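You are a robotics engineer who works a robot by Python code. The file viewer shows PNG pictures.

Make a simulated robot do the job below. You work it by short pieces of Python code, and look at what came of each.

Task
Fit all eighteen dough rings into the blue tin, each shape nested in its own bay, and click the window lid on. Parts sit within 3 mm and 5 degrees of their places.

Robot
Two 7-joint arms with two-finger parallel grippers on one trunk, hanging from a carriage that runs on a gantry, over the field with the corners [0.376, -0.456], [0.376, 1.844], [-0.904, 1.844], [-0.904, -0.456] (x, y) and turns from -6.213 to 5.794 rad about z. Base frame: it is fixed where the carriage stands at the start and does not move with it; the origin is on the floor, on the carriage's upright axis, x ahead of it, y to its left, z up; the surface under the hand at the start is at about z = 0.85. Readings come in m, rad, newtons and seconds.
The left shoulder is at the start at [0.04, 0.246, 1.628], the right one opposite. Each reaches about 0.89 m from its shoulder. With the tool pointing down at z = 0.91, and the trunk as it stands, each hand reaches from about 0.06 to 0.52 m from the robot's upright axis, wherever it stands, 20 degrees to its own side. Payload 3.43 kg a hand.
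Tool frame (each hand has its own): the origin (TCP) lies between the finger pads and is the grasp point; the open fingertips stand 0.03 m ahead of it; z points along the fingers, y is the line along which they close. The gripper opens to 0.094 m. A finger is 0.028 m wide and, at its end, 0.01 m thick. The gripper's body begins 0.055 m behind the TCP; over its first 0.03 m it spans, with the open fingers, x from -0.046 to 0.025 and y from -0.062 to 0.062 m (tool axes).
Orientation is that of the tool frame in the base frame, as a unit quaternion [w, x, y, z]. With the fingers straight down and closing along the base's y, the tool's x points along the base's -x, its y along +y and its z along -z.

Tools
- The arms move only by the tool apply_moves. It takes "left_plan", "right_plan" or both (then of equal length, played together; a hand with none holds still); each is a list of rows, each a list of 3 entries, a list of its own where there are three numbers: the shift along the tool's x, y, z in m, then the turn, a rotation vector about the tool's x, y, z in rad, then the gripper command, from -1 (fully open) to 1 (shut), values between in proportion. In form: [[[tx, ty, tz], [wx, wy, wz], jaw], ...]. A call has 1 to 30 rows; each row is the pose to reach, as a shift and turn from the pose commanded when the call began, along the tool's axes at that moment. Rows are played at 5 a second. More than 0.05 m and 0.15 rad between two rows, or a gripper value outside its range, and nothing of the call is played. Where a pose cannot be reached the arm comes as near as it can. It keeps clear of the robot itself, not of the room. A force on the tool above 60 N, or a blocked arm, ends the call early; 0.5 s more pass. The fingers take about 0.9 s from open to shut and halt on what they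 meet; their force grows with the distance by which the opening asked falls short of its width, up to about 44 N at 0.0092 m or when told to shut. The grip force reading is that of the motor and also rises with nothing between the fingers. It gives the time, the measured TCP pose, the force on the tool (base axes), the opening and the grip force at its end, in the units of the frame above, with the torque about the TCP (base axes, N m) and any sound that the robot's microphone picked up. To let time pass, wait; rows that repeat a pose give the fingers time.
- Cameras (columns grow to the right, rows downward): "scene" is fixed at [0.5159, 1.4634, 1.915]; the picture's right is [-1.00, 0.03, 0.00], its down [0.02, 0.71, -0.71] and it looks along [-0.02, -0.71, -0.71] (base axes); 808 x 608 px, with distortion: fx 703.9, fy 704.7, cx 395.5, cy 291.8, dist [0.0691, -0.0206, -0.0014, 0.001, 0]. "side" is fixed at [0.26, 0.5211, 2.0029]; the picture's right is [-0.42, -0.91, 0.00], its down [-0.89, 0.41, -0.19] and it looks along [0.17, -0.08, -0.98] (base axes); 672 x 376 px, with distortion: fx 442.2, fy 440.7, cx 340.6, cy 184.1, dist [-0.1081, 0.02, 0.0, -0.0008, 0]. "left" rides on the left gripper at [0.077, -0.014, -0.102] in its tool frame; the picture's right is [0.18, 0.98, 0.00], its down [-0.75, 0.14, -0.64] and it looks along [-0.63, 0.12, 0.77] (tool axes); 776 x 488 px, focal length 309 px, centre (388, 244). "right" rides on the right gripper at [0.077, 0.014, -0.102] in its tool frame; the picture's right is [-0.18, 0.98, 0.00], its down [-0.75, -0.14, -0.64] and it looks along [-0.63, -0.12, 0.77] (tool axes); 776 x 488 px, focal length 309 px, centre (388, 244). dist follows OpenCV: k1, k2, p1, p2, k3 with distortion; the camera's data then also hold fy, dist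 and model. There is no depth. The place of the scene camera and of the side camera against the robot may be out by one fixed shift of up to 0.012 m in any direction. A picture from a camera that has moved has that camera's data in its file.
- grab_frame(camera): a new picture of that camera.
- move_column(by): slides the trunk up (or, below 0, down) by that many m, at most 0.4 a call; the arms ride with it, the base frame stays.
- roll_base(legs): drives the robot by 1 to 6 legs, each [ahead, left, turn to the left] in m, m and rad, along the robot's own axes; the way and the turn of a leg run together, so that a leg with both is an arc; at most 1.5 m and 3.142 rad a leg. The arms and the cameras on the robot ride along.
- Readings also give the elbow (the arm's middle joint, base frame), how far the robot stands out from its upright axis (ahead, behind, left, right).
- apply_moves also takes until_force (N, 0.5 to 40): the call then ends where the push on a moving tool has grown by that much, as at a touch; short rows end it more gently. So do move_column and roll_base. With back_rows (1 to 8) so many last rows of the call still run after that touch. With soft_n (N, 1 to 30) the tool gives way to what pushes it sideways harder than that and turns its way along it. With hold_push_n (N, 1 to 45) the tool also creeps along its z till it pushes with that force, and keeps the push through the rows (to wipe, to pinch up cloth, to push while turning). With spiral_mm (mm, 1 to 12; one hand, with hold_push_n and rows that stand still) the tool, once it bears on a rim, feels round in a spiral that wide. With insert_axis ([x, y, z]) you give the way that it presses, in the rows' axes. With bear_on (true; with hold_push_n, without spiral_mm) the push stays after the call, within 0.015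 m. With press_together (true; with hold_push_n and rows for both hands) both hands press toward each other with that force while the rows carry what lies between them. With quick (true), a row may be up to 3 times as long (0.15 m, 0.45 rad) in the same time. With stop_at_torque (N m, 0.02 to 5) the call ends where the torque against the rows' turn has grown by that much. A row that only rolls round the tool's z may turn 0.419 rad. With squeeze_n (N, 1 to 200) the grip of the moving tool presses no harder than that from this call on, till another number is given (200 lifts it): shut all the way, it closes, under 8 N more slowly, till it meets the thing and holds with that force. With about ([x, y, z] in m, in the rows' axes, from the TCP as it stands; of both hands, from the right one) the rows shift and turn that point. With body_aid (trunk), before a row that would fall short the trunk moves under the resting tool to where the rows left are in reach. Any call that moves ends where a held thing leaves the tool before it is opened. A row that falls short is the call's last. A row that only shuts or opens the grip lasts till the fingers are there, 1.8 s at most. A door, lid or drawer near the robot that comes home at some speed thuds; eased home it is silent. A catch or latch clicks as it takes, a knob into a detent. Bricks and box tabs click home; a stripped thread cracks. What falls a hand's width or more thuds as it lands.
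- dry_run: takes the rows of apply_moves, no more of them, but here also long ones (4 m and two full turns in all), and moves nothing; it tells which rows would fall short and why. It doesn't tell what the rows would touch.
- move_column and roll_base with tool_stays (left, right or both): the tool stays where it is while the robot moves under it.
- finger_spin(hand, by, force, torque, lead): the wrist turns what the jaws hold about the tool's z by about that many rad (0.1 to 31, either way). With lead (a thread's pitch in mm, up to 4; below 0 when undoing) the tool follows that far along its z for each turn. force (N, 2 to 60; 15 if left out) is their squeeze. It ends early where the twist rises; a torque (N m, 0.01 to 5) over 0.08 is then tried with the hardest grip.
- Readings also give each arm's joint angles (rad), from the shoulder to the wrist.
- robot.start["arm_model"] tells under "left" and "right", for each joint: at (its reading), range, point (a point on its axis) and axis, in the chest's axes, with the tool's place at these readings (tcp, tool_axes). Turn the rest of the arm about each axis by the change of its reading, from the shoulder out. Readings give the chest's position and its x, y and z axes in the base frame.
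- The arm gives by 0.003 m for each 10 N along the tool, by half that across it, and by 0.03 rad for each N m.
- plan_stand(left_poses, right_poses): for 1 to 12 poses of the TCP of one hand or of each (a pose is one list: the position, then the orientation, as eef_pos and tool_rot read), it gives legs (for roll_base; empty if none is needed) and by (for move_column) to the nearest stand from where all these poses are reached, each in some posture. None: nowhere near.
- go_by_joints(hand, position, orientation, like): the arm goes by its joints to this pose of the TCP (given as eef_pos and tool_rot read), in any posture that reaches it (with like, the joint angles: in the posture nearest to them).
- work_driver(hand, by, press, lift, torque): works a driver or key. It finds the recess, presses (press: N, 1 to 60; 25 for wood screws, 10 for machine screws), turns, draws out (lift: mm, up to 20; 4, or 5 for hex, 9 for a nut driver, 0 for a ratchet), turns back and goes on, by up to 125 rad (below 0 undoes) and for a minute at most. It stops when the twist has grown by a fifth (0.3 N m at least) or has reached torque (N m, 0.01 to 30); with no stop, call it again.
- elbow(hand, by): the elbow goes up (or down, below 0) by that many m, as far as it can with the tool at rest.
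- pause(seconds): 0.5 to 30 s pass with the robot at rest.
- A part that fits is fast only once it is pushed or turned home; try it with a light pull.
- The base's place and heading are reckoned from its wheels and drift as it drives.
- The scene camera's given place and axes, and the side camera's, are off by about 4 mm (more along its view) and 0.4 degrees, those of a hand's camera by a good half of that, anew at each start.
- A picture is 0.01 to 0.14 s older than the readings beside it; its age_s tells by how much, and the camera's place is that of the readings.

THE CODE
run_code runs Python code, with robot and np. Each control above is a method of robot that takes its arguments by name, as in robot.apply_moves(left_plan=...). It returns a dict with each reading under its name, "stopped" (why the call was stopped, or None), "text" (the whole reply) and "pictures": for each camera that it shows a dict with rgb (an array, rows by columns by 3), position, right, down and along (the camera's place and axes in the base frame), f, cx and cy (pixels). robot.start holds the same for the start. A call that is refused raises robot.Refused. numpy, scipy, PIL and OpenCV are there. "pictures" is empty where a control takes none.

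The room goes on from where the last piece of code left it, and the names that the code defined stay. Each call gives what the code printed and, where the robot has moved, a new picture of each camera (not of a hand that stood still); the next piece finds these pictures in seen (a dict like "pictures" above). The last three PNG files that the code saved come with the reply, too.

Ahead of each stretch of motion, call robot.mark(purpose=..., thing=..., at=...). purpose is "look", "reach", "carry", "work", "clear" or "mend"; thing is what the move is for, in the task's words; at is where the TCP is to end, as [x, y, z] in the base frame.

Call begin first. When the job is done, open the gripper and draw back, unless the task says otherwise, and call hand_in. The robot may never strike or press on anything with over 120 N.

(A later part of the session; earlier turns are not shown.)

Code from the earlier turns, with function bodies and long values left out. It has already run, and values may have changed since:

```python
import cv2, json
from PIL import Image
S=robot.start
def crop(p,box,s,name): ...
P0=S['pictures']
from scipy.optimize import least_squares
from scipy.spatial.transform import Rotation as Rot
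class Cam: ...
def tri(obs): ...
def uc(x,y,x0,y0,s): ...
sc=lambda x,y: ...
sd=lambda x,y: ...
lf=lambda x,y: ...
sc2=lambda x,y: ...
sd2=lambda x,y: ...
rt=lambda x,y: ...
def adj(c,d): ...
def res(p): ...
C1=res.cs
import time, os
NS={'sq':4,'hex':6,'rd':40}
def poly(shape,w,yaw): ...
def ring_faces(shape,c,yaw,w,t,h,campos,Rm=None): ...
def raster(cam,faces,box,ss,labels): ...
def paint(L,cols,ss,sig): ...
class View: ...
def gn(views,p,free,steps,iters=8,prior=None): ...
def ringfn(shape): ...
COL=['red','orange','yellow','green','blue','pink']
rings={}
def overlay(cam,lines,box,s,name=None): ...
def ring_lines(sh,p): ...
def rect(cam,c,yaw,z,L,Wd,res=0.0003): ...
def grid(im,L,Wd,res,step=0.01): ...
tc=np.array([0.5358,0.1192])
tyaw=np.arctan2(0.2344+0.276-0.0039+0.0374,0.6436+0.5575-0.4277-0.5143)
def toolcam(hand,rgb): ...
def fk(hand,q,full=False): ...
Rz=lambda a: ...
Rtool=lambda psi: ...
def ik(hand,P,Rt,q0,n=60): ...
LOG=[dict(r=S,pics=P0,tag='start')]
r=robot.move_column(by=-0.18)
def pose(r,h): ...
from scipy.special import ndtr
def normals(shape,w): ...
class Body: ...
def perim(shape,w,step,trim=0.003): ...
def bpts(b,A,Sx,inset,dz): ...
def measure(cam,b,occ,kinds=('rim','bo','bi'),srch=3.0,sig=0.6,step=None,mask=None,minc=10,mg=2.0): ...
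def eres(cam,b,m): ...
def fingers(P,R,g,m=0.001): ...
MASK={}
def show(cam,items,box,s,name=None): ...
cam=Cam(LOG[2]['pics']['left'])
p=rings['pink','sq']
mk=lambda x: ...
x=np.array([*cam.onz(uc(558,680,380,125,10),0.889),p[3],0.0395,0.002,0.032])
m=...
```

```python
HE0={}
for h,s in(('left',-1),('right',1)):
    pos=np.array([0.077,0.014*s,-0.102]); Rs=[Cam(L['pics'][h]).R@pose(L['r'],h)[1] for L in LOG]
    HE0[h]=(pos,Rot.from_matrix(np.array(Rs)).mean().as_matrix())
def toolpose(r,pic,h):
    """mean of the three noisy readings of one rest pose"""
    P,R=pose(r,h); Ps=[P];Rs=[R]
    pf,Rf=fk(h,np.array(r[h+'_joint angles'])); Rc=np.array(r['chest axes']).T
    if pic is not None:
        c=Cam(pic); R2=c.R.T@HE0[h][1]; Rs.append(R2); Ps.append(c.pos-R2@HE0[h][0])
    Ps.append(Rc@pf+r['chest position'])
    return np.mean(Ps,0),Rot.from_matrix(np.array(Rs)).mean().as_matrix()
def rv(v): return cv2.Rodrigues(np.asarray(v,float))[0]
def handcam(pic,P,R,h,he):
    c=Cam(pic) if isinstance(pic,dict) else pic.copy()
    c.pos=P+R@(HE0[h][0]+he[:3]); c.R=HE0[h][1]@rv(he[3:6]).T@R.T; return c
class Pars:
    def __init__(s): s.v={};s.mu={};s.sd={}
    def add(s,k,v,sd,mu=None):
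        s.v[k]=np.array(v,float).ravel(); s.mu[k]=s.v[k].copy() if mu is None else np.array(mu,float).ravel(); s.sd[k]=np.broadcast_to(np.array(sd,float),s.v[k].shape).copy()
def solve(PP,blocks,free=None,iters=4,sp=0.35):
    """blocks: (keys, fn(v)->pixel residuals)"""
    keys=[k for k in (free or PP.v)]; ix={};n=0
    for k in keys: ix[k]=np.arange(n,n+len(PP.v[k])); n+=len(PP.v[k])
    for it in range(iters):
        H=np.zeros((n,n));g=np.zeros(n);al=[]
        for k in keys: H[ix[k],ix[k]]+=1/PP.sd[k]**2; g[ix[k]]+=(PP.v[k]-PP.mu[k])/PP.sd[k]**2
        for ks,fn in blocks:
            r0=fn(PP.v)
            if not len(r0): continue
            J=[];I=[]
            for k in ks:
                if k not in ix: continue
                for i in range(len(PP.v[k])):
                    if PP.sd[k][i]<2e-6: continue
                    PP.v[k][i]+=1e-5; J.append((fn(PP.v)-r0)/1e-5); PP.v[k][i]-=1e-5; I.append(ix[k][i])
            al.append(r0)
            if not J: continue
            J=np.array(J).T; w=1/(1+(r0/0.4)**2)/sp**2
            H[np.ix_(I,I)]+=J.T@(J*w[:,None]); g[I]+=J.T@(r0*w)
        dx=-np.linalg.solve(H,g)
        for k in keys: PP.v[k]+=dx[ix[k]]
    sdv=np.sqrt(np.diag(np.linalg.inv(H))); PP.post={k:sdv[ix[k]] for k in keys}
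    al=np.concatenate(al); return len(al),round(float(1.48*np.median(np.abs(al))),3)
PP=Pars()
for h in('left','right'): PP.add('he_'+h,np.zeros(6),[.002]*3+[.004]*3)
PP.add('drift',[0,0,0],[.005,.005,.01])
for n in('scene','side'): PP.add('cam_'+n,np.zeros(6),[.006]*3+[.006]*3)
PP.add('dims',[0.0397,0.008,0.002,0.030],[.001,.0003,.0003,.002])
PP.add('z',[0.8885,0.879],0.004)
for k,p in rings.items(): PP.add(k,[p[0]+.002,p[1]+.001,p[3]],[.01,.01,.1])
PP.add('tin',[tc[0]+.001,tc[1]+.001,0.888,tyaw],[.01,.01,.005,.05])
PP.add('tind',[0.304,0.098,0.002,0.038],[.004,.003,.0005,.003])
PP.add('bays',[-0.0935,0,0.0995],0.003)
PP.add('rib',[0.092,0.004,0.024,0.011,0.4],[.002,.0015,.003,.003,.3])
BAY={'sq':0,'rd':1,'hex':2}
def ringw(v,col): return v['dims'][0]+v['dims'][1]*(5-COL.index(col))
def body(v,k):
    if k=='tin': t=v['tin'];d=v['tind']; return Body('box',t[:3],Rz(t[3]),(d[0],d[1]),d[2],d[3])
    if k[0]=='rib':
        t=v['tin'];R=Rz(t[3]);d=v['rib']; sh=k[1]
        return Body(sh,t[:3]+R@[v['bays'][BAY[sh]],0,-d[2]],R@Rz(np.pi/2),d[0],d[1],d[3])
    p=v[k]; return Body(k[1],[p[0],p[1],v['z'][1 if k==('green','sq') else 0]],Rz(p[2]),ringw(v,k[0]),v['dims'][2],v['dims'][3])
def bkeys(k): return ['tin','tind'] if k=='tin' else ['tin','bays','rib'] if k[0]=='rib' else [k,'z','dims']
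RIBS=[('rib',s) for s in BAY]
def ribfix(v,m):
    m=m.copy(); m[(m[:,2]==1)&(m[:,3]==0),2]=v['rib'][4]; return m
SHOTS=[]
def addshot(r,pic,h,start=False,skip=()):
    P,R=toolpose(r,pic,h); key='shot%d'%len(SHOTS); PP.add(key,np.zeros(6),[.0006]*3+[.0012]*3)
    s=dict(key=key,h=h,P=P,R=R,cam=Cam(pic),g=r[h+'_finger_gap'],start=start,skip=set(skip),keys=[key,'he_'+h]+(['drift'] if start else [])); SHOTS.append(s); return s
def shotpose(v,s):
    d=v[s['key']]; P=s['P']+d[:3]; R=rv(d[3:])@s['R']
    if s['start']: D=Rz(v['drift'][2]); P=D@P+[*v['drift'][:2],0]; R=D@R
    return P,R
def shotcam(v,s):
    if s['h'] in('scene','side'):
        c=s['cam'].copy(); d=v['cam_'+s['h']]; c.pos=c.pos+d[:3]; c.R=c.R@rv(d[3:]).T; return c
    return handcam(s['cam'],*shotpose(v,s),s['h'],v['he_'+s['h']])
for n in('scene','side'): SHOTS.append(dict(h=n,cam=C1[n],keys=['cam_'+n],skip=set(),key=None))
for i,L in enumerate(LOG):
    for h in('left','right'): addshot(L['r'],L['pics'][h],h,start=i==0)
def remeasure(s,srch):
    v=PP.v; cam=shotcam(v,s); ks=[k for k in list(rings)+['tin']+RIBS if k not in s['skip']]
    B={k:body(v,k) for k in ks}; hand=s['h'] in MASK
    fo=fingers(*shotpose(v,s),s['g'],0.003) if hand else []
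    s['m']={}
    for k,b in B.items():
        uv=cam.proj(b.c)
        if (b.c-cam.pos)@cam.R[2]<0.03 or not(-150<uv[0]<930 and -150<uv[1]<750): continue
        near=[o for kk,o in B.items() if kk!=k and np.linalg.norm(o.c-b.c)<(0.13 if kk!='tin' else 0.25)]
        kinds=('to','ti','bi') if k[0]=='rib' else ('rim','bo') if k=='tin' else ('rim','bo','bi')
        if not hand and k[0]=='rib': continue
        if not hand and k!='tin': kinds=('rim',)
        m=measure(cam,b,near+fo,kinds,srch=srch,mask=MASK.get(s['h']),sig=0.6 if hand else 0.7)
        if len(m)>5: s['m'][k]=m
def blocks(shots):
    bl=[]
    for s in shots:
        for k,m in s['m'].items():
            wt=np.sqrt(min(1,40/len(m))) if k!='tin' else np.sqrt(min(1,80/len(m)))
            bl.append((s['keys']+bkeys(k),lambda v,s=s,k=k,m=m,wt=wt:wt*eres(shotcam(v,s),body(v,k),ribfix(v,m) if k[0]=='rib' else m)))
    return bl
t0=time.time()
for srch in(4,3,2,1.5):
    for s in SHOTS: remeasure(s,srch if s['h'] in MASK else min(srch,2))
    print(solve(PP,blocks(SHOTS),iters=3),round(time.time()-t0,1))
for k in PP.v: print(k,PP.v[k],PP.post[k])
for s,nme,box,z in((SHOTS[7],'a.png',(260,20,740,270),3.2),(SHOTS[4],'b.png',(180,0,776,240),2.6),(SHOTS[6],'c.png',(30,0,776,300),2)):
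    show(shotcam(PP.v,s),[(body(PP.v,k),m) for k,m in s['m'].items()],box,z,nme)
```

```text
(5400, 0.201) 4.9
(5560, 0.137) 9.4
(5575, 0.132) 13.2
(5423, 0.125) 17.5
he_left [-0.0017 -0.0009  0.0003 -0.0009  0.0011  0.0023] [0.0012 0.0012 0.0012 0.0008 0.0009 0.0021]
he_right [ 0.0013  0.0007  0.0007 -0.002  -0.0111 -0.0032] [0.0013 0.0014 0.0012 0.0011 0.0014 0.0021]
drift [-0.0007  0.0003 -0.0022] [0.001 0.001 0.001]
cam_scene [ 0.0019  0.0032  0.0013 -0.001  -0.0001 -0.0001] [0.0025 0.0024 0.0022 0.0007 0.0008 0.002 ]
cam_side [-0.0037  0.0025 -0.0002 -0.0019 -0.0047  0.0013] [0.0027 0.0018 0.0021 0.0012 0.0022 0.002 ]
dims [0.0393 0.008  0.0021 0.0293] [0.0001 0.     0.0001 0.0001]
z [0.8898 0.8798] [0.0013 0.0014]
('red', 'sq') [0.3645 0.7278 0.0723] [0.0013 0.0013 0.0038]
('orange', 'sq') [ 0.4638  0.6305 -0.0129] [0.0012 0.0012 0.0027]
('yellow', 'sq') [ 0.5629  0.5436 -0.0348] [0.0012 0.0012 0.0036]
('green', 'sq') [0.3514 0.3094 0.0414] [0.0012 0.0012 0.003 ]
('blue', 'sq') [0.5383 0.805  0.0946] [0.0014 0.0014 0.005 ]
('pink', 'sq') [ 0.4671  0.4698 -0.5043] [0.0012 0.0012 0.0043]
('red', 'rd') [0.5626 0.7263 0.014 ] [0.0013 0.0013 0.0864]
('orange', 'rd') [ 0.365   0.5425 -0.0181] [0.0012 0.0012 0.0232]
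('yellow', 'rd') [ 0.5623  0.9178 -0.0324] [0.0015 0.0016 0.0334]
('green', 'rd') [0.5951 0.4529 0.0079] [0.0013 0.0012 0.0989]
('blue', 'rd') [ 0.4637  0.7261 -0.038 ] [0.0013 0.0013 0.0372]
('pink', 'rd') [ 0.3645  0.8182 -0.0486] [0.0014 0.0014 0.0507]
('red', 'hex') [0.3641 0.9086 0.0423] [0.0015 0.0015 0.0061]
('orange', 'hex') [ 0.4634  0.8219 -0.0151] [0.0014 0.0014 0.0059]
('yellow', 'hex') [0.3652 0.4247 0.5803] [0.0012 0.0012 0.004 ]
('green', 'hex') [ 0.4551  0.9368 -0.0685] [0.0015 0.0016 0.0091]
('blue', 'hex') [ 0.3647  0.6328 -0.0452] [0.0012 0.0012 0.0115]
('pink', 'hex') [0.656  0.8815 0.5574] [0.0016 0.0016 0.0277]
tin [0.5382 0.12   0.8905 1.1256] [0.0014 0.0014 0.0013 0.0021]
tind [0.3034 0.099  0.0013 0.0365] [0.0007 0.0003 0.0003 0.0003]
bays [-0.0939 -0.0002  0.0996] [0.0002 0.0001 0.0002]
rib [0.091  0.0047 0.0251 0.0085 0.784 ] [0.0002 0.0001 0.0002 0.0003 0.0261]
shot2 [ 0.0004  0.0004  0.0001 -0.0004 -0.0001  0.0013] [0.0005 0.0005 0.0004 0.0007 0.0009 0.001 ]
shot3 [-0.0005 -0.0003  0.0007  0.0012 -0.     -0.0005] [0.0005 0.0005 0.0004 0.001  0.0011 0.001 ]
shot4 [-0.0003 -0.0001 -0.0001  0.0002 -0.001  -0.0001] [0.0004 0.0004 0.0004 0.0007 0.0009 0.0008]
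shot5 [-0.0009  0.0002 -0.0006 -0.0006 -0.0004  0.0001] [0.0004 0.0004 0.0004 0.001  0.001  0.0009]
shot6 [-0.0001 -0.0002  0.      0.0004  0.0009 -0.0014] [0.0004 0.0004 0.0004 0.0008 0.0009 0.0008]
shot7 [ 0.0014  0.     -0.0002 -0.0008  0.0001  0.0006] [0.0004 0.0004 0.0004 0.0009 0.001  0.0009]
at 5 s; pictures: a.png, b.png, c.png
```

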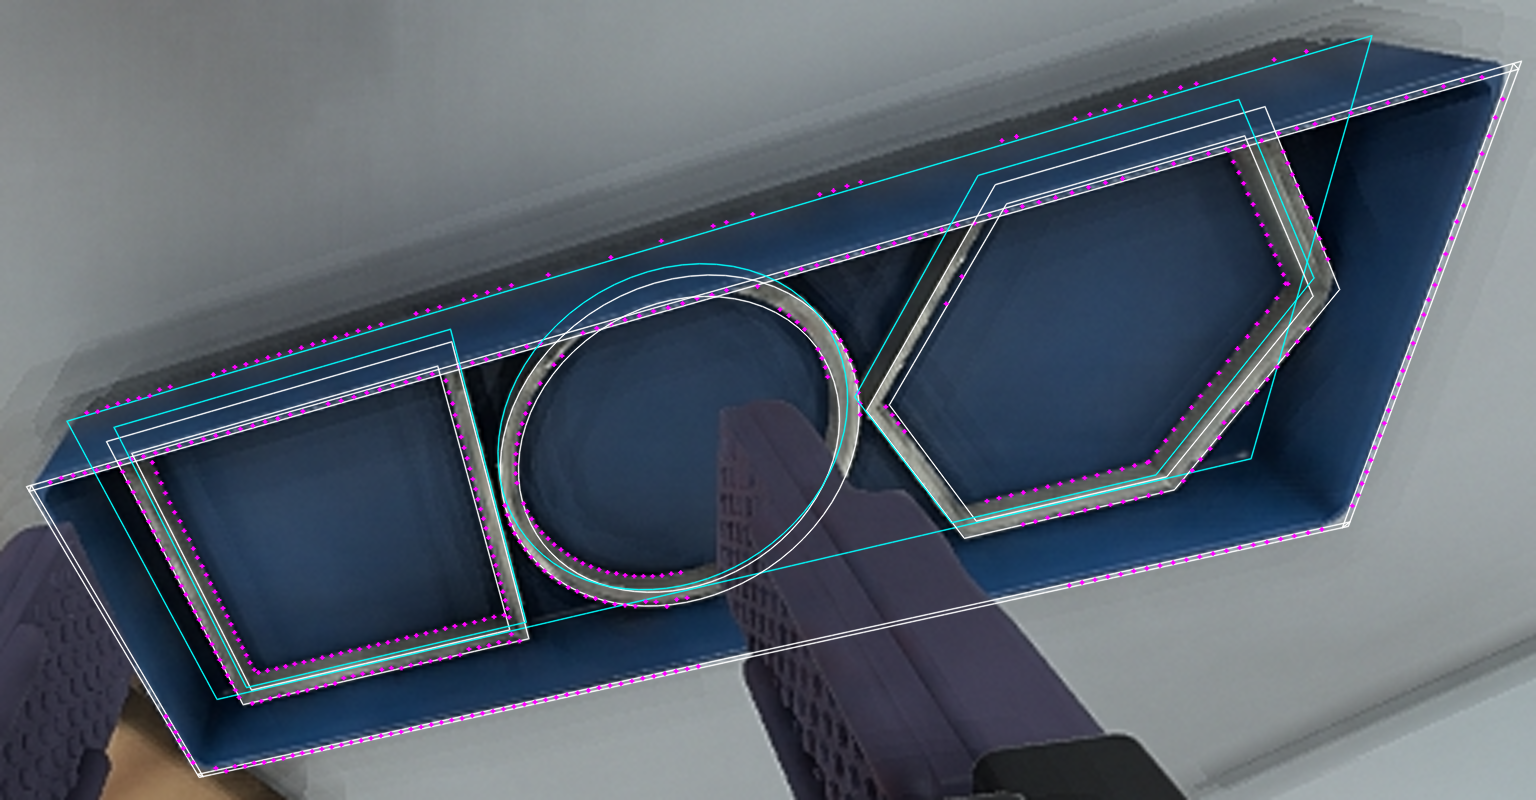

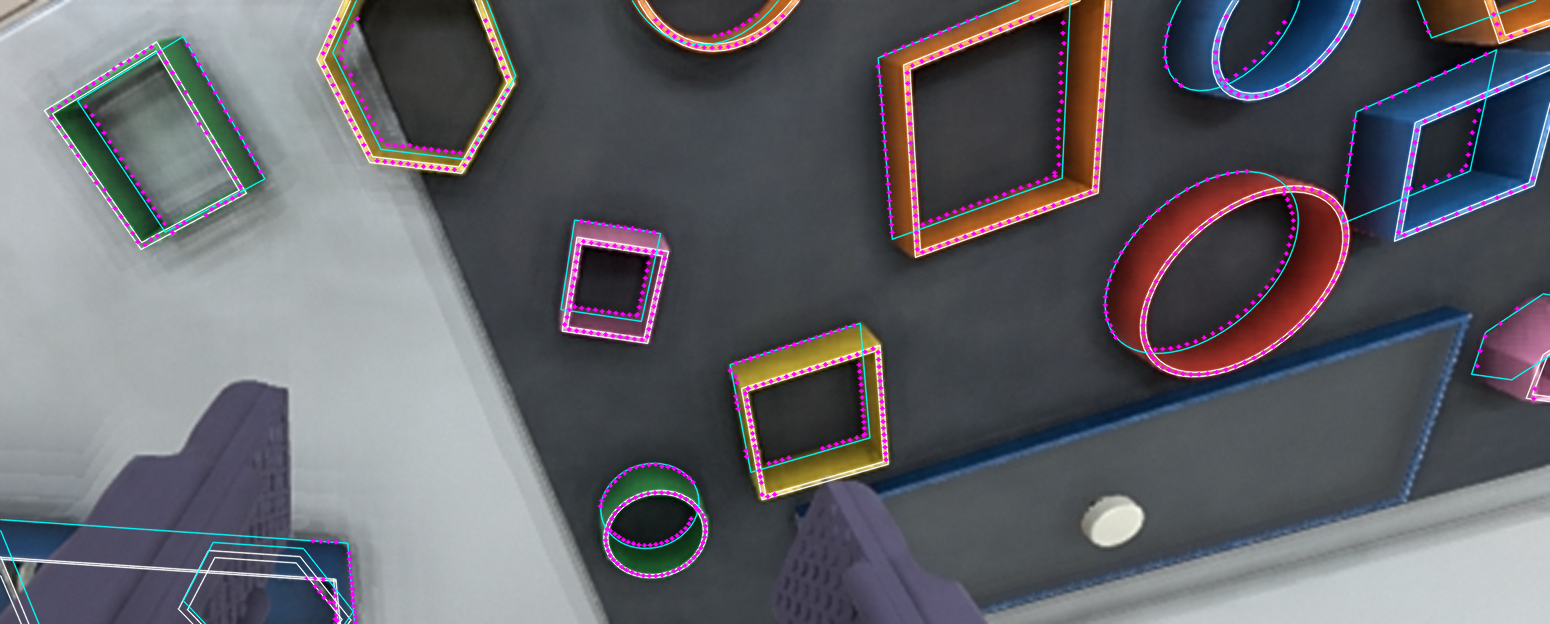

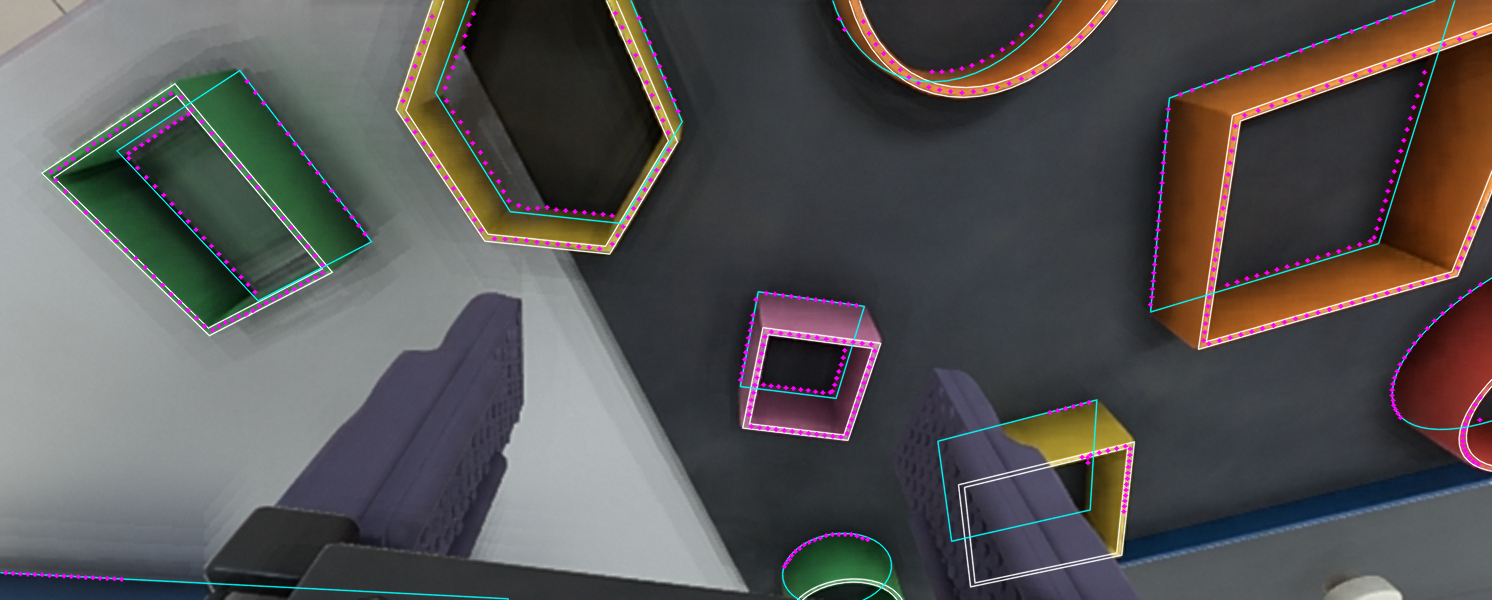

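```python
# pink hexagon: multi-start on its turn
k=('pink','hex'); best=[]
for y0 in np.radians([5,15,25,35,45,55]):
    PP.v[k][:]=[0.654,0.8815,y0]
    for srch in(2,1.5):
        bl=[]
        for s in SHOTS[:2]:
            m=measure(shotcam(PP.v,s),body(PP.v,k),[],('rim',),srch=srch,sig=.7)
            bl.append(([k],lambda v,s=s,m=m:eres(shotcam(v,s),body(v,k),m)))
        q=solve(PP,bl,[k])
    print(np.degrees(y0).round(),PP.v[k][:2],np.degrees(PP.v[k][2]).round(1),q); best.append((q[0]/(q[1]+.15),PP.v[k].copy()))
PP.v[k][:]=max(best,key=lambda b:b[0])[1]
ORDER=[(c,s) for s in('sq','rd','hex') for c in COL[::-1]]
LIDC=np.array([0.677,0.6845])
def fingerpts(c,psi,g):
    xs=np.linspace(-.014,.014,15); pts=[]
    for s in(-1,1):
        for y in(g/2,g/2+.005,g/2+.010): pts+=[(x,s*y) for x in xs]
    return np.array(pts)@Rz(psi)[:2,:2].T+c
def sdist(b,pts):
    N,off=normals(b.shape,b.w); return (((np.c_[pts,np.zeros(len(pts))]-b.c)@b.R)[:,:2]@N.T-off).max(1).min()
left_=set(rings)
for k in ORDER:
    b=body(PP.v,k); left_.discard(k); yaw=PP.v[k][2]
    c=[yaw+np.pi/2*i for i in(-1,0,1)] if k[1]=='sq' else [yaw+np.pi/6+np.pi/3*i for i in(-2,-1,0,1)] if k[1]=='hex' else np.radians([-60,-45,-25,0,20])
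    o=[]
    for psi in c:
        pts=fingerpts(b.c[:2],psi,b.w); d=min([sdist(body(PP.v,j),pts) for j in left_]+[.099]); 
        o.append('%4.0f:%3.0f'%(np.degrees(psi),d*1000))
    print(k,b.c[:2],' '.join(o))
cmd={h:[toolpose(r,seen[h],h)[0],Rtool(-0.5447)] for h in('left','right')}
def rows_of(h,poses):
    P0_,R0=cmd[h]
    return [[[float(x) for x in R0.T@(P-P0_)],[float(x) for x in Rot.from_matrix(R0.T@R).as_rotvec()],float(np.clip(1-2*g/0.094,-1,1))] for P,R,g in poses]
print(robot.dry_run(left_plan=rows_of('left',[(np.array(p),Rtool(np.radians(a)),.09) for p,a in [((.467,.47,.906),-29),((.467,.47,.965),-29),((.498,.035,.965),-25.5),((.498,.035,.90),-25.5),((.498,.035,.965),-25.5),((.656,.88,.96),-10),((.656,.88,.905),-10),((.656,.88,.96),-10),((.365,.54,.965),-25),((.365,.91,.965),-25)]]))['text'])
```

```text
5.0 [0.6556 0.8811] -8.2 (35, 0.374)
15.0 [0.6542 0.8812] 16.7 (27, 0.913)
25.0 [0.6554 0.881 ] 38.5 (35, 0.347)
35.0 [0.6553 0.8811] 43.5 (36, 0.146)
45.0 [0.6553 0.8811] 44.0 (36, 0.112)
55.0 [0.6553 0.8811] 44.4 (36, 0.135)
('pink', 'sq') [0.4671 0.4698] -119: 42  -29: 36   61: 42
('blue', 'sq') [0.5383 0.805 ]  -85:  5    5:  7   95:  5
('green', 'sq') [0.3514 0.3094]  -88: 68    2: 45   92: 68
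('yellow', 'sq') [0.5629 0.5436]  -92: 35   -2: 25   88: 35
('orange', 'sq') [0.4638 0.6305]  -91: 29   -1: 26   89: 29
('red', 'sq') [0.3645 0.7278]  -86: 25    4: 16   94: 25
('pink', 'rd') [0.3645 0.8182]  -60: 24  -45: 17  -25: 11    0: 13   20: 11
('blue', 'rd') [0.4637 0.7261]  -60: 23  -45: 26  -25: 17    0: 19   20: 17
('green', 'rd') [0.5951 0.4529]  -60: 99  -45: 99  -25: 99    0: 99   20: 99
('yellow', 'rd') [0.5623 0.9178]  -60: 38  -45: 43  -25: 53    0: 54   20: 44
('orange', 'rd') [0.365  0.5425]  -60: 41  -45: 29  -25: 18    0: 15   20: 13
('red', 'rd') [0.5626 0.7263]  -60: 83  -45: 83  -25: 68    0: 50   20: 45
('pink', 'hex') [0.6553 0.8811]  -46: 99   14: 99   74: 99  134: 99
('blue', 'hex') [0.3647 0.6328]  -93: 99  -33: 99   27: 99   87: 99
('green', 'hex') [0.4551 0.9368]  -94: 13  -34: 19   26: 32   86: 13
('yellow', 'hex') [0.3652 0.4247]  -57: 99    3: 99   63: 99  123: 99
('orange', 'hex') [0.4634 0.8219]  -91: 50  -31: 64   29: 40   89: 50
('red', 'hex') [0.3641 0.9086]  -88: 99  -28: 99   32: 99   92: 99
left hand would fall short: row 3, 4, 5, 6, 7, 8, 9, 10 (row 3: the arm would meet the other arm; short by 0.145 m and 0.017 rad; another posture of the arm reaches the last pose; with body_aid the robot looks for a place from which the rows are in reach)
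at 5 s; pictures: scene, side
```

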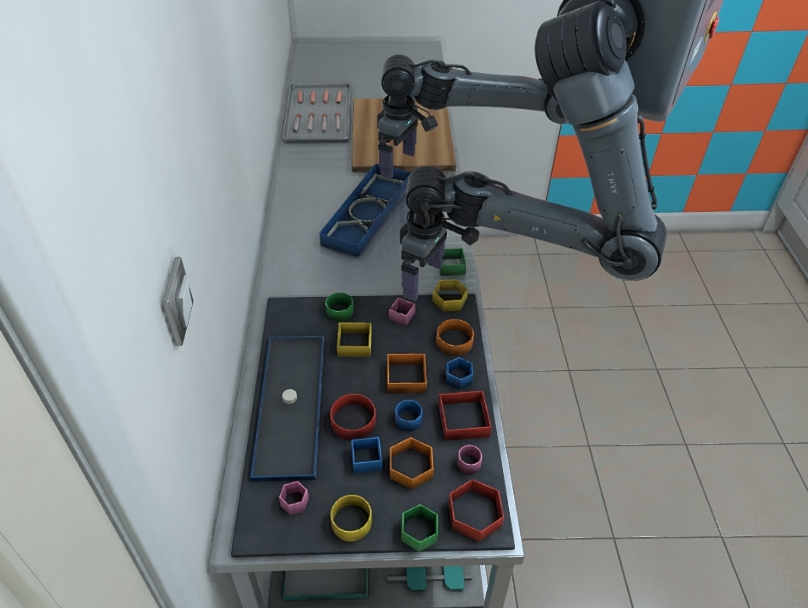

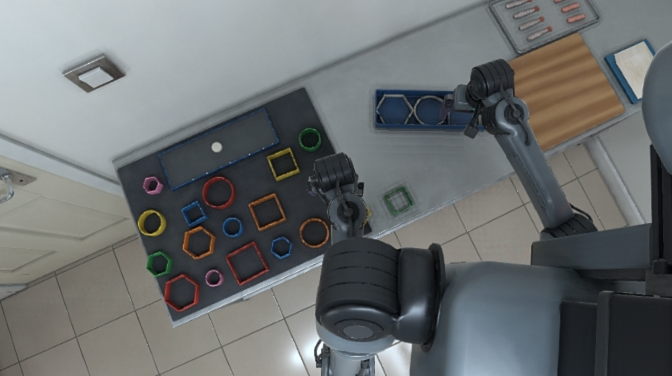

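```python
def curve(pts,rad=0.035):
    pts=[np.array(p,float) for p in pts]; pts=[p for i,p in enumerate(pts) if i==0 or np.linalg.norm(p-pts[i-1])>1e-6]
    rads=np.broadcast_to(rad,(max(len(pts)-2,0),)) if np.ndim(rad)==0 else list(rad)+[0.01]*5
    out=[pts[0]]
    for i in range(1,len(pts)-1):
        a,b,c=pts[i-1:i+2]; la,lc=np.linalg.norm(a-b),np.linalg.norm(c-b)
        ra=min(rads[i-1],la*(1 if i==1 else .5)); rc=min(rads[i-1]*1.6,lc*(1 if i==len(pts)-2 else .5))
        p,q=b+(a-b)/la*ra,b+(c-b)/lc*rc
        for t in np.linspace(0,1,14): out.append((1-t)**2*p+2*t*(1-t)*b+t*t*q)
    out.append(pts[-1]); return np.array(out)
def timed(path,vmax=0.047,acc=0.014,dec=0.010,v0=0.008,v1=0.005,n=None):
    s=np.r_[0,np.cumsum(np.linalg.norm(np.diff(path,axis=0),axis=1))]; L=s[-1]
    ss=np.linspace(0,L,600); v=np.minimum(vmax,np.minimum(np.sqrt(v0**2+2*acc*ss),np.sqrt(v1**2+2*dec*(L-ss))))
    t=np.r_[0,np.cumsum(np.diff(ss)/((v[1:]+v[:-1])/2))]; n=max(n or 0,int(np.ceil(t[-1])))
    si=np.interp(np.arange(1,n+1)/n*t[-1],t,ss)
    return np.stack([np.interp(si,s,path[:,i]) for i in range(3)],1)
smooth=lambda u:(lambda x:x*x*(3-2*x))(np.clip(u,0,1))
def psi_of(R): return np.arctan2(R[1,1],R[0,1])-np.pi/2
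GAP={'left':0.094,'right':0.094}
def play(left=None,right=None,**kw):
    global r
    a={}
    if left is not None: a['left_plan']=rows_of('left',left)
    if right is not None: a['right_plan']=rows_of('right',right)
    r=robot.apply_moves(**a,**kw)
    for h,pl in(('left',left),('right',right)):
        if pl is None: continue
        P,R=toolpose(r,r['pictures'].get(h),h); cmd[h]=[np.array(pl[-1][0],float),pl[-1][1]]; GAP[h]=pl[-1][2]
        e=P-cmd[h][0]; er=Rot.from_matrix(R@cmd[h][1].T).as_rotvec()
        if r['stopped']: cmd[h][0]=P
        print(h,'t',r['time'],'P',P,'err mm',(e*1000).round(1),'rot mrad',(er*1000).round(1),'gap',r[h+'_finger_gap'],'grip',r[h+'_grip_force'],'F',r[h+'_wrist_force'],'chest z',r['chest position'][2])
    if r['stopped']: print('STOPPED',r['stopped'])
    ex=[l for l in r['text'].split('\n') if not any(l.startswith(x) for x in('time','left_','right_','trunk travel','robot x','stands out','chest '))]
    if ex: print('  text:',ex)
    return r
DEPTH=0.014
k=('pink','sq'); b=body(PP.v,k); psi=PP.v[k][2]
G=np.array([b.c[0],b.c[1],b.c[2]-DEPTH+0.03])
pr=timed(curve([cmd['right'][0],[0.22,-0.14,1.05]])); n=len(pr)
pl=timed(curve([cmd['left'][0],G+[0,0,0.055],G],0.03),n=n)
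p0=psi_of(cmd['left'][1]); u=np.arange(1,n+1)/n
robot.mark(purpose="reach",thing="pink square ring",at=[float(x) for x in G])
play(left=[(pl[i],Rtool(p0+(psi-p0)*smooth(u[i]*1.6)),0.094+(b.w+0.016-0.094)*min(1,u[i]*2.2)) for i in range(n)],
     right=[(pr[i],cmd['right'][1],0.094) for i in range(n)])
print(n,r['pictures'].keys())
```

```text
left t 7.3 P [0.4634 0.4694 0.9392] err mm [-3.7 -0.4 33.3] rot mrad [-1.9  0.5 -7. ] gap 0.055 grip 0.0 F [1.4, -0.1, -0.5] chest z 1.4479
right t 7.3 P [ 0.3433 -0.0206  1.0236] err mm [123.3 119.4 -26.4] rot mrad [ 0.   0.  -0.1] gap 0.094 grip 0.1 F [-0.6, -0.2, 0.3] chest z 1.4479
  text: ["right hand out of reach, approached as far as the arm can: row 6 (row 6: the arm would meet the robot's body; short by 0.043 m and 0.0 rad)", "left joints allow a turn about the tool's z of: [1.396, -4.014]", "right joints allow a turn about the tool's z of: [3.142, 0.0]"]
11 dict_keys([])
at 7 s; pictures: scene, right, left, side
```

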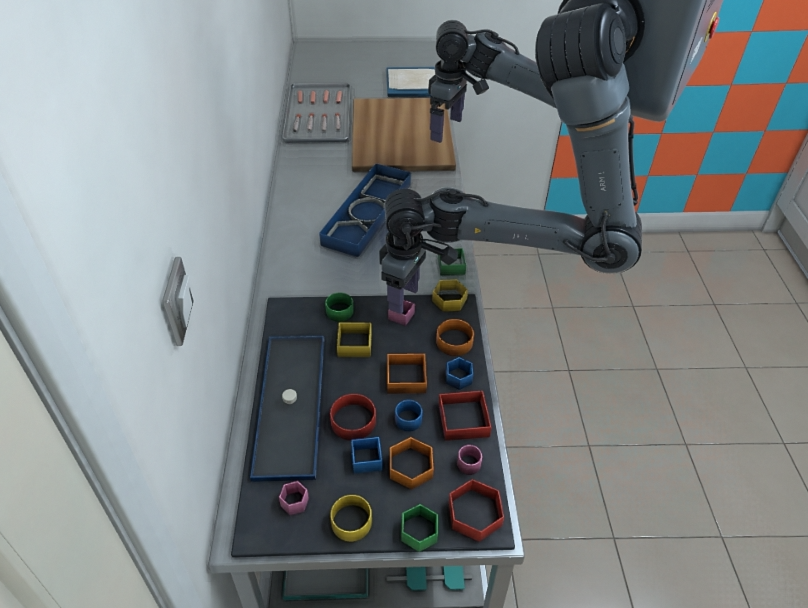

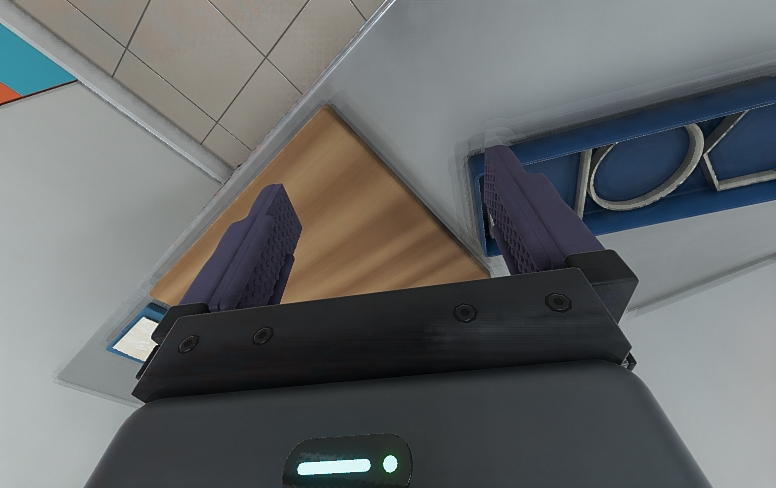

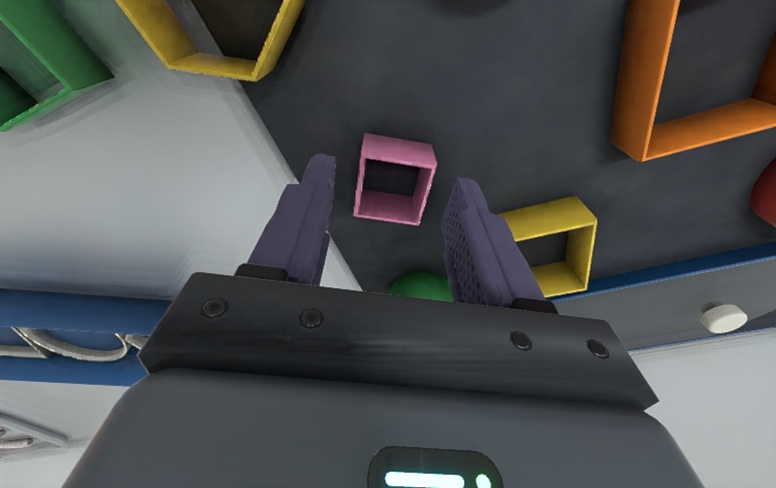

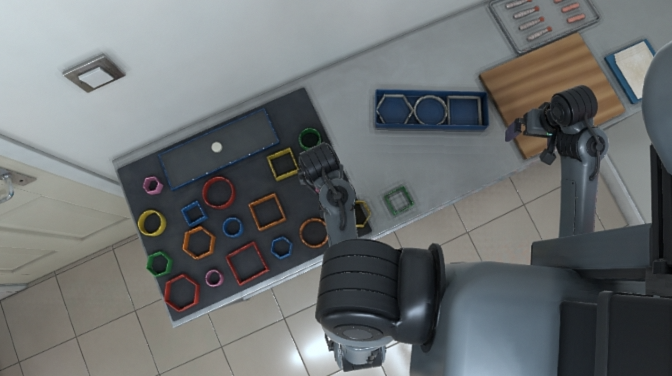

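```python
print(r['text'])
cmd['left']=[toolpose(r,seen['left'],'left')[0],Rtool(-0.5447+(psi+0.5447)*smooth(6/11*1.6))]
cmd['right']=[toolpose(r,seen['right'],'right')[0],Rtool(-0.5447)]
print(cmd['left'][0],pl[4:7],psi_of(cmd['left'][1]),psi_of(pose(r,'left')[1]),cmd['right'][0])
Pb=np.array([.498,.035,.965])
lp=[(np.array(p),Rtool(np.radians(a)),.09) for p,a in [((.467,.47,.906),-29),((.467,.47,.965),-29),(Pb,-25.5),((.498,.035,.90),-25.5),(Pb,-25.5),((.656,.88,.96),-10),((.656,.88,.905),-10),((.656,.88,.96),-10),((.365,.54,.965),-25),((.365,.91,.965),-25)]]
print(robot.dry_run(left_plan=rows_of('left',lp))['text'])
for tgt,dp in [((0.36,-0.17,1.04),0),((0.30,-0.2,1.04),0),((0.25,-0.15,1.0),0),((0.25,-0.15,1.04),-0.5),((0.33,-0.16,1.04),-0.3)]:
    rp=[(np.array(tgt),Rtool(-0.5447+dp),.094)]*len(lp)
    print(tgt,dp,robot.dry_run(left_plan=rows_of('left',lp),right_plan=rows_of('right',rp))['text'])
```

```text
time: 7.3
left_eef_pos: [0.4641, 0.4694, 0.9397]
left_tool_rot: [0.0, 0.253, 0.968, -0.001]
left_wrist_force: [1.4, -0.1, -0.5]
left_torque: [-0.02, -0.01, -0.02]
left_finger_gap: 0.055
left_grip_force: 0.0
left_joint angles: [-0.428, -0.084, 0.25, 2.094, 0.325, -1.667, -0.55]
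left_elbow: [0.1118, 0.5481, 1.1259]
right_eef_pos: [0.343, -0.0208, 1.0233]
right_tool_rot: [0.0, 0.269, 0.963, 0.0]
right_wrist_force: [-0.6, -0.2, 0.3]
right_torque: [-0.05, -0.05, 0.0]
right_finger_gap: 0.094
right_grip_force: 0.1
right_joint angles: [0.023, -0.14, -0.117, 1.895, -0.365, -1.957, 0.461]
right_elbow: [0.0248, 0.1065, 1.1141]
right hand out of reach, approached as far as the arm can: row 6 (row 6: the arm would meet the robot's body; short by 0.043 m and 0.0 rad)
left joints allow a turn about the tool's z of: [1.396, -4.014]
right joints allow a turn about the tool's z of: [3.142, 0.0]
trunk travel left (down, up): [-0.601, 0.18]
robot x, y, heading: [0.0596, 0.3124, -0.545]
stands out: [0.47, 0.142, 0.395, 0.311]
chest position: [0.0577, 0.3152, 1.4479]
chest axes: [[0.8554, -0.518, -0.0002], [0.518, 0.8554, -0.0001], [0.0002, 0.0, 1.0]]
[0.4632 0.4689 0.9388] [[0.4608 0.4673 0.9501]
 [0.4645 0.4688 0.9388]
 [0.4662 0.4695 0.9287]] -0.5060761044310456 -0.5112903393539194 [ 0.3436 -0.0207  1.0236]
left hand would fall short: row 3 (row 3: the arm would meet the robot's body; short by 0.012 m and 0.0 rad; another posture of the arm reaches the last pose; with body_aid the robot looks for a place from which the rows are in reach)
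(0.36, -0.17, 1.04) 0 left hand would fall short: row 6, 7, 8, 9, 10 (row 6: the arm would meet the robot's body; short by 0.51 m and 0.175 rad; another posture of the arm reaches the last pose; with body_aid the robot looks for a place from which the rows are in reach)
right hand would fall short: row 1, 2, 3, 4, 5, 6, 7, 8, 9, 10 (row 1: the arm would meet the robot's body; short by 0.15 m and 0.0 rad; another posture of the arm reaches the last pose; with body_aid the robot looks for a place from which the rows are in reach)
(0.3, -0.2, 1.04) 0 left hand would fall short: row 6, 7, 8, 9, 10 (row 6: the arm would meet the robot's body; short by 0.51 m and 0.175 rad; another posture of the arm reaches the last pose; with body_aid the robot looks for a place from which the rows are in reach)
right hand would fall short: row 1, 2, 3, 4, 5, 6, 7, 8, 9, 10 (row 1: the arm would meet the robot's body; short by 0.185 m and 0.0 rad; another posture of the arm reaches the last pose; with body_aid the robot looks for a place from which the rows are in reach)
(0.25, -0.15, 1.0) 0 left hand would fall short: row 6, 7, 8, 9, 10 (row 6: the arm would meet the robot's body; short by 0.51 m and 0.175 rad; another posture of the arm reaches the last pose; with body_aid the robot looks for a place from which the rows are in reach)
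right hand would fall short: row 1, 2, 3, 4, 5, 6, 7, 8, 9, 10 (row 1: the arm would meet the robot's body; short by 0.16 m and 0.0 rad; another posture of the arm reaches the last pose; with body_aid the robot looks for a place from which the rows are in reach)
(0.25, -0.15, 1.04) -0.5 left hand would fall short: row 6, 7, 8, 9, 10 (row 6: the arm would meet the robot's body; short by 0.51 m and 0.175 rad; another posture of the arm reaches the last pose; with body_aid the robot looks for a place from which the rows are in reach)
(0.33, -0.16, 1.04) -0.3 left hand would fall short: row 6, 7, 8, 9, 10 (row 6: the arm would meet the robot's body; short by 0.523 m and 0.175 rad; another posture of the arm reaches the last pose; with body_aid the robot looks for a place from which the rows are in reach)
right hand would fall short: row 1, 2, 3, 4, 5, 6, 7, 8, 9, 10 (row 1: the arm would meet the robot's body; short by 0.103 m and 0.209 rad; another posture of the arm reaches the last pose; with body_aid the robot looks for a place from which the rows are in reach)
at 8 s; pictures: scene, side
```

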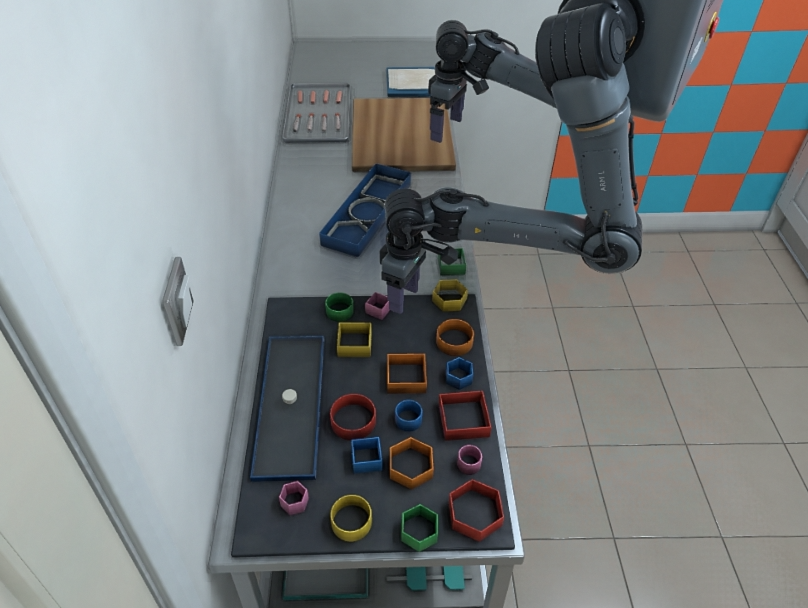

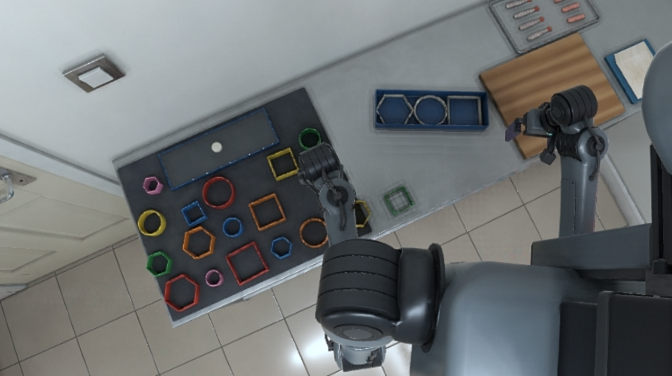

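```python
def grab(n): return robot.grab_frame(camera=n)
g=grab('left'); print(g['text']); picL=g['pictures']['left']
gs=grab('scene')['pictures']['scene']
d=np.abs(gs['rgb'].astype(int)-P0['scene']['rgb'].astype(int)).sum(2)
Image.fromarray(np.clip(d*2,0,255).astype(np.uint8)).save('a.png')
crop(picL,(0,0,776,400),2,'b.png')
```

```text
taken
at 8 s; pictures: a.png, b.png
```

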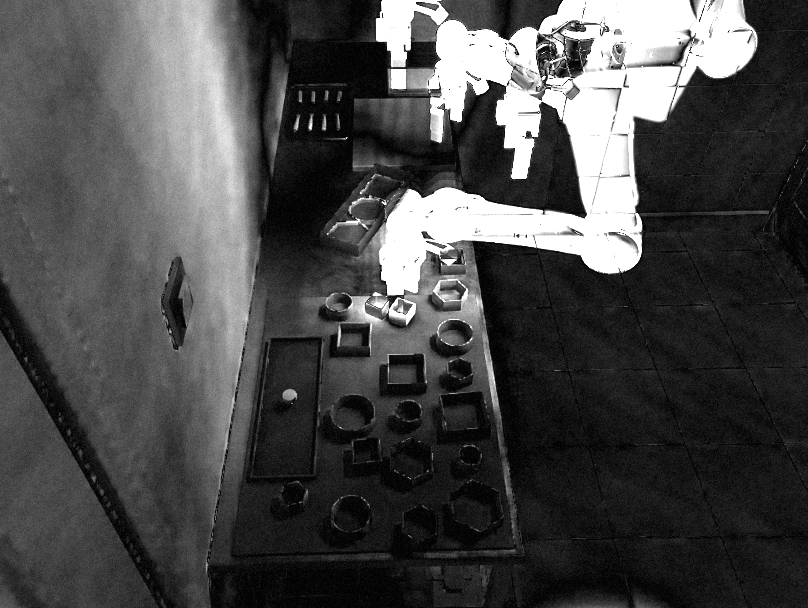

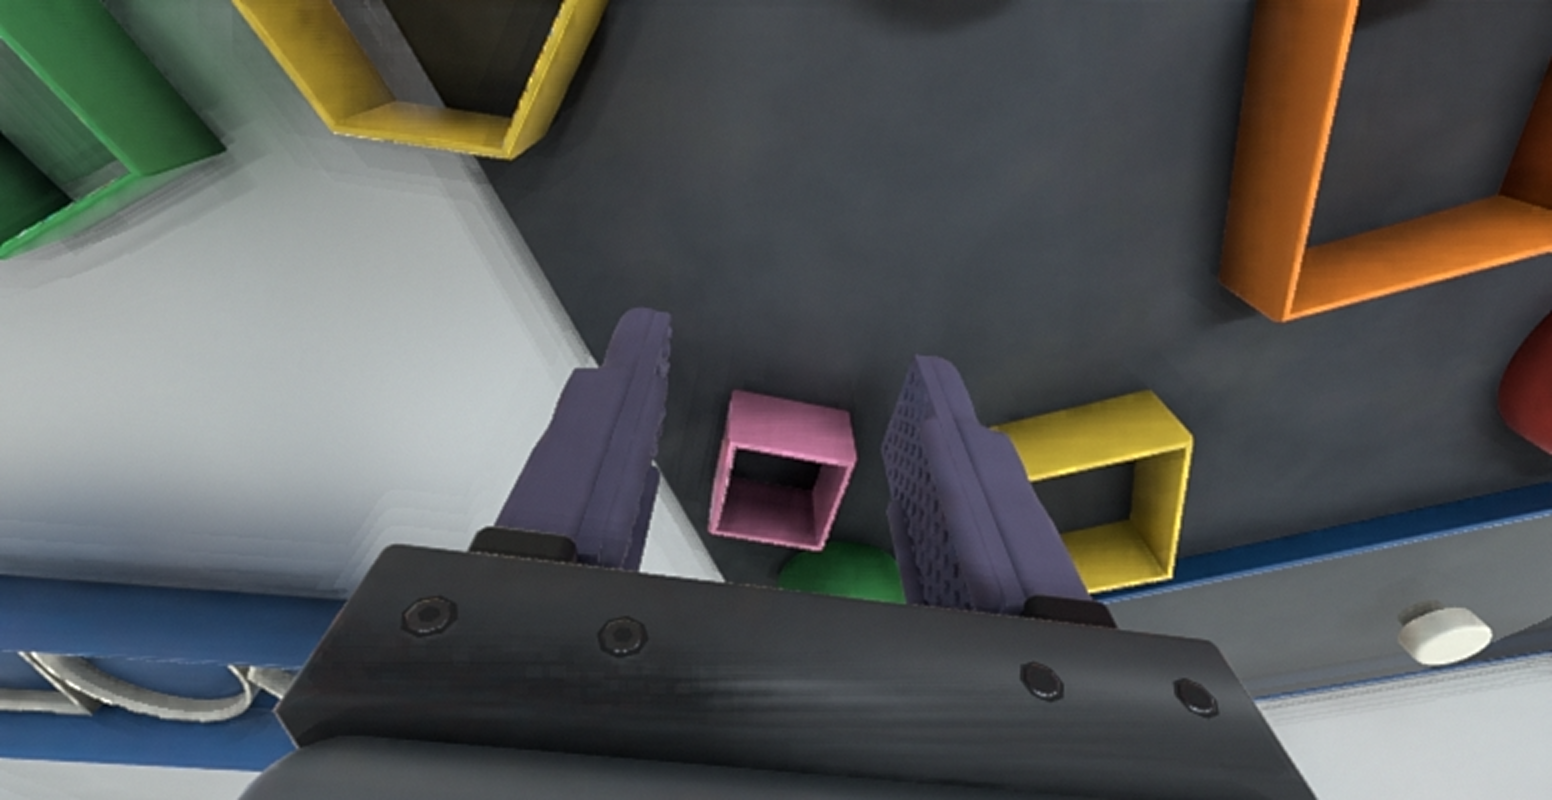

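```python
BC=np.array(r['chest position']); HD=-0.5447
def virt(seq,hd,sx,sy,H):
    b=np.array([sx,sy,H])-Rz(hd)@np.array([0.04,0.246,0])
    return [(BC+Rz(HD-hd)@(np.array(p)-b),Rtool(np.radians(a)-hd+HD),.06) for p,a in seq]
def dip(x,y,a,z=0.905): return [((x,y,.965),a),((x,y,z),a),((x,y,.965),a)]
sqb=dip(.498,.035,-25.5,.90); hxb=dip(.581,.21,4.5,.90)
seqA=sqb+dip(.538,.805,5)+sqb+dip(.365,.728,4)+sqb[:1]
seqB=sqb+dip(.351,.309,2)+sqb+dip(.365,.5425,-45)+hxb+dip(.365,.425,3)+hxb
seqC=hxb+dip(.655,.881,14)+hxb+dip(.364,.909,-28)+hxb[:2]
for st in [(-0.545,.22,.505,1.448),(-0.8,.22,.505,1.448),(-0.95,.22,.505,1.448),(-1.1,.22,.505,1.448),(-0.95,.22,.53,1.448),(-0.8,.22,.48,1.448)]:
    print(st)
    for sq in(seqA,seqB,seqC):
        try: print('   ',robot.dry_run(left_plan=rows_of('left',virt(sq,*st)))['text'][:170])
        except robot.Refused as e: print('   refused',e)
```

```text
(-0.545, 0.22, 0.505, 1.448)
    left hand would fall short: row 1, 4, 5, 6, 7, 10, 13 (row 1: the arm would meet the robot's body; short by 0.018 m and 0.0 rad; another posture of the arm reaches the la
    left hand would fall short: row 1, 7, 10, 11, 13 (row 1: the arm would meet the robot's body; short by 0.018 m and 0.0 rad; another posture of the arm reaches the last po
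    left hand would fall short: row 4, 10, 13 (row 4: the arm would meet the robot's body; short by 0.387 m and 0.105 rad; another posture of the arm reaches the last pose; w
(-0.8, 0.22, 0.505, 1.448)
    left hand would fall short: row 4, 5, 7, 8, 9, 10 (row 4: the arm would meet the robot's body; short by 0.385 m and 0.262 rad; another posture of the arm reaches the last
    left hand would fall short: row 10, 11, 12, 13 (row 10: the arm would meet the robot's body; short by 0.093 m and 0.07 rad; another posture of the arm reaches the last po
    left hand would fall short: row 4, 10, 13 (row 4: the arm would meet the robot's body; short by 0.398 m and 0.087 rad; another posture of the arm reaches the last pose; w
(-0.95, 0.22, 0.505, 1.448)
    left hand would fall short: row 4, 5, 7, 8, 9, 10, 11, 12, 13 (row 4: the arm would meet the robot's body; short by 0.409 m and 0.279 rad; another posture of the arm reac
    left hand would fall short: row 10, 11, 12, 13, 17 (row 10: the arm would meet the robot's body; short by 0.113 m and 0.087 rad; another posture of the arm reaches the la
    left hand would fall short: row 4, 10, 11, 12, 13 (row 4: the arm would meet the robot's body; short by 0.409 m and 0.087 rad; another posture of the arm reaches the last
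(-1.1, 0.22, 0.505, 1.448)
    left hand would fall short: row 4, 5, 7, 8, 9, 10, 11, 12, 13 (row 4: the arm would meet the robot's body; short by 0.409 m and 0.279 rad; another posture of the arm reac
    left hand would fall short: row 10, 11, 12, 13, 17 (row 10: the arm would meet the robot's body; short by 0.141 m and 0.105 rad; another posture of the arm reaches the la
    left hand would fall short: row 4, 10, 11, 12, 13 (row 4: the arm would meet the robot's body; short by 0.419 m and 0.087 rad; another posture of the arm reaches the last
(-0.95, 0.22, 0.53, 1.448)
    left hand would fall short: row 4, 7, 8, 9, 10, 11, 12, 13 (row 4: the arm would meet the robot's body; short by 0.383 m and 0.262 rad; another posture of the arm reaches
    left hand would fall short: row 10, 11, 12, 13 (row 10: the arm would meet the robot's body; short by 0.094 m and 0.07 rad; another posture of the arm reaches the last po
    left hand would fall short: row 4, 10, 11, 12, 13 (row 4: the arm would meet the robot's body; short by 0.372 m and 0.105 rad; another posture of the arm reaches the last
(-0.8, 0.22, 0.48, 1.448)
    left hand would fall short: row 4, 5, 7, 8, 9, 10 (row 4: the arm would meet the robot's body; short by 0.422 m and 0.279 rad; another posture of the arm reaches the last
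    left hand would fall short: row 10, 11, 12, 13, 17 (row 10: the arm would meet the robot's body; short by 0.116 m and 0.087 rad; another posture of the arm reaches the la
    left hand would fall short: row 4, 10, 11, 12, 13 (row 4: the arm would meet the robot's body; short by 0.408 m and 0.087 rad; another posture of the arm reaches the last
at 8 s; pictures: scene, side
```

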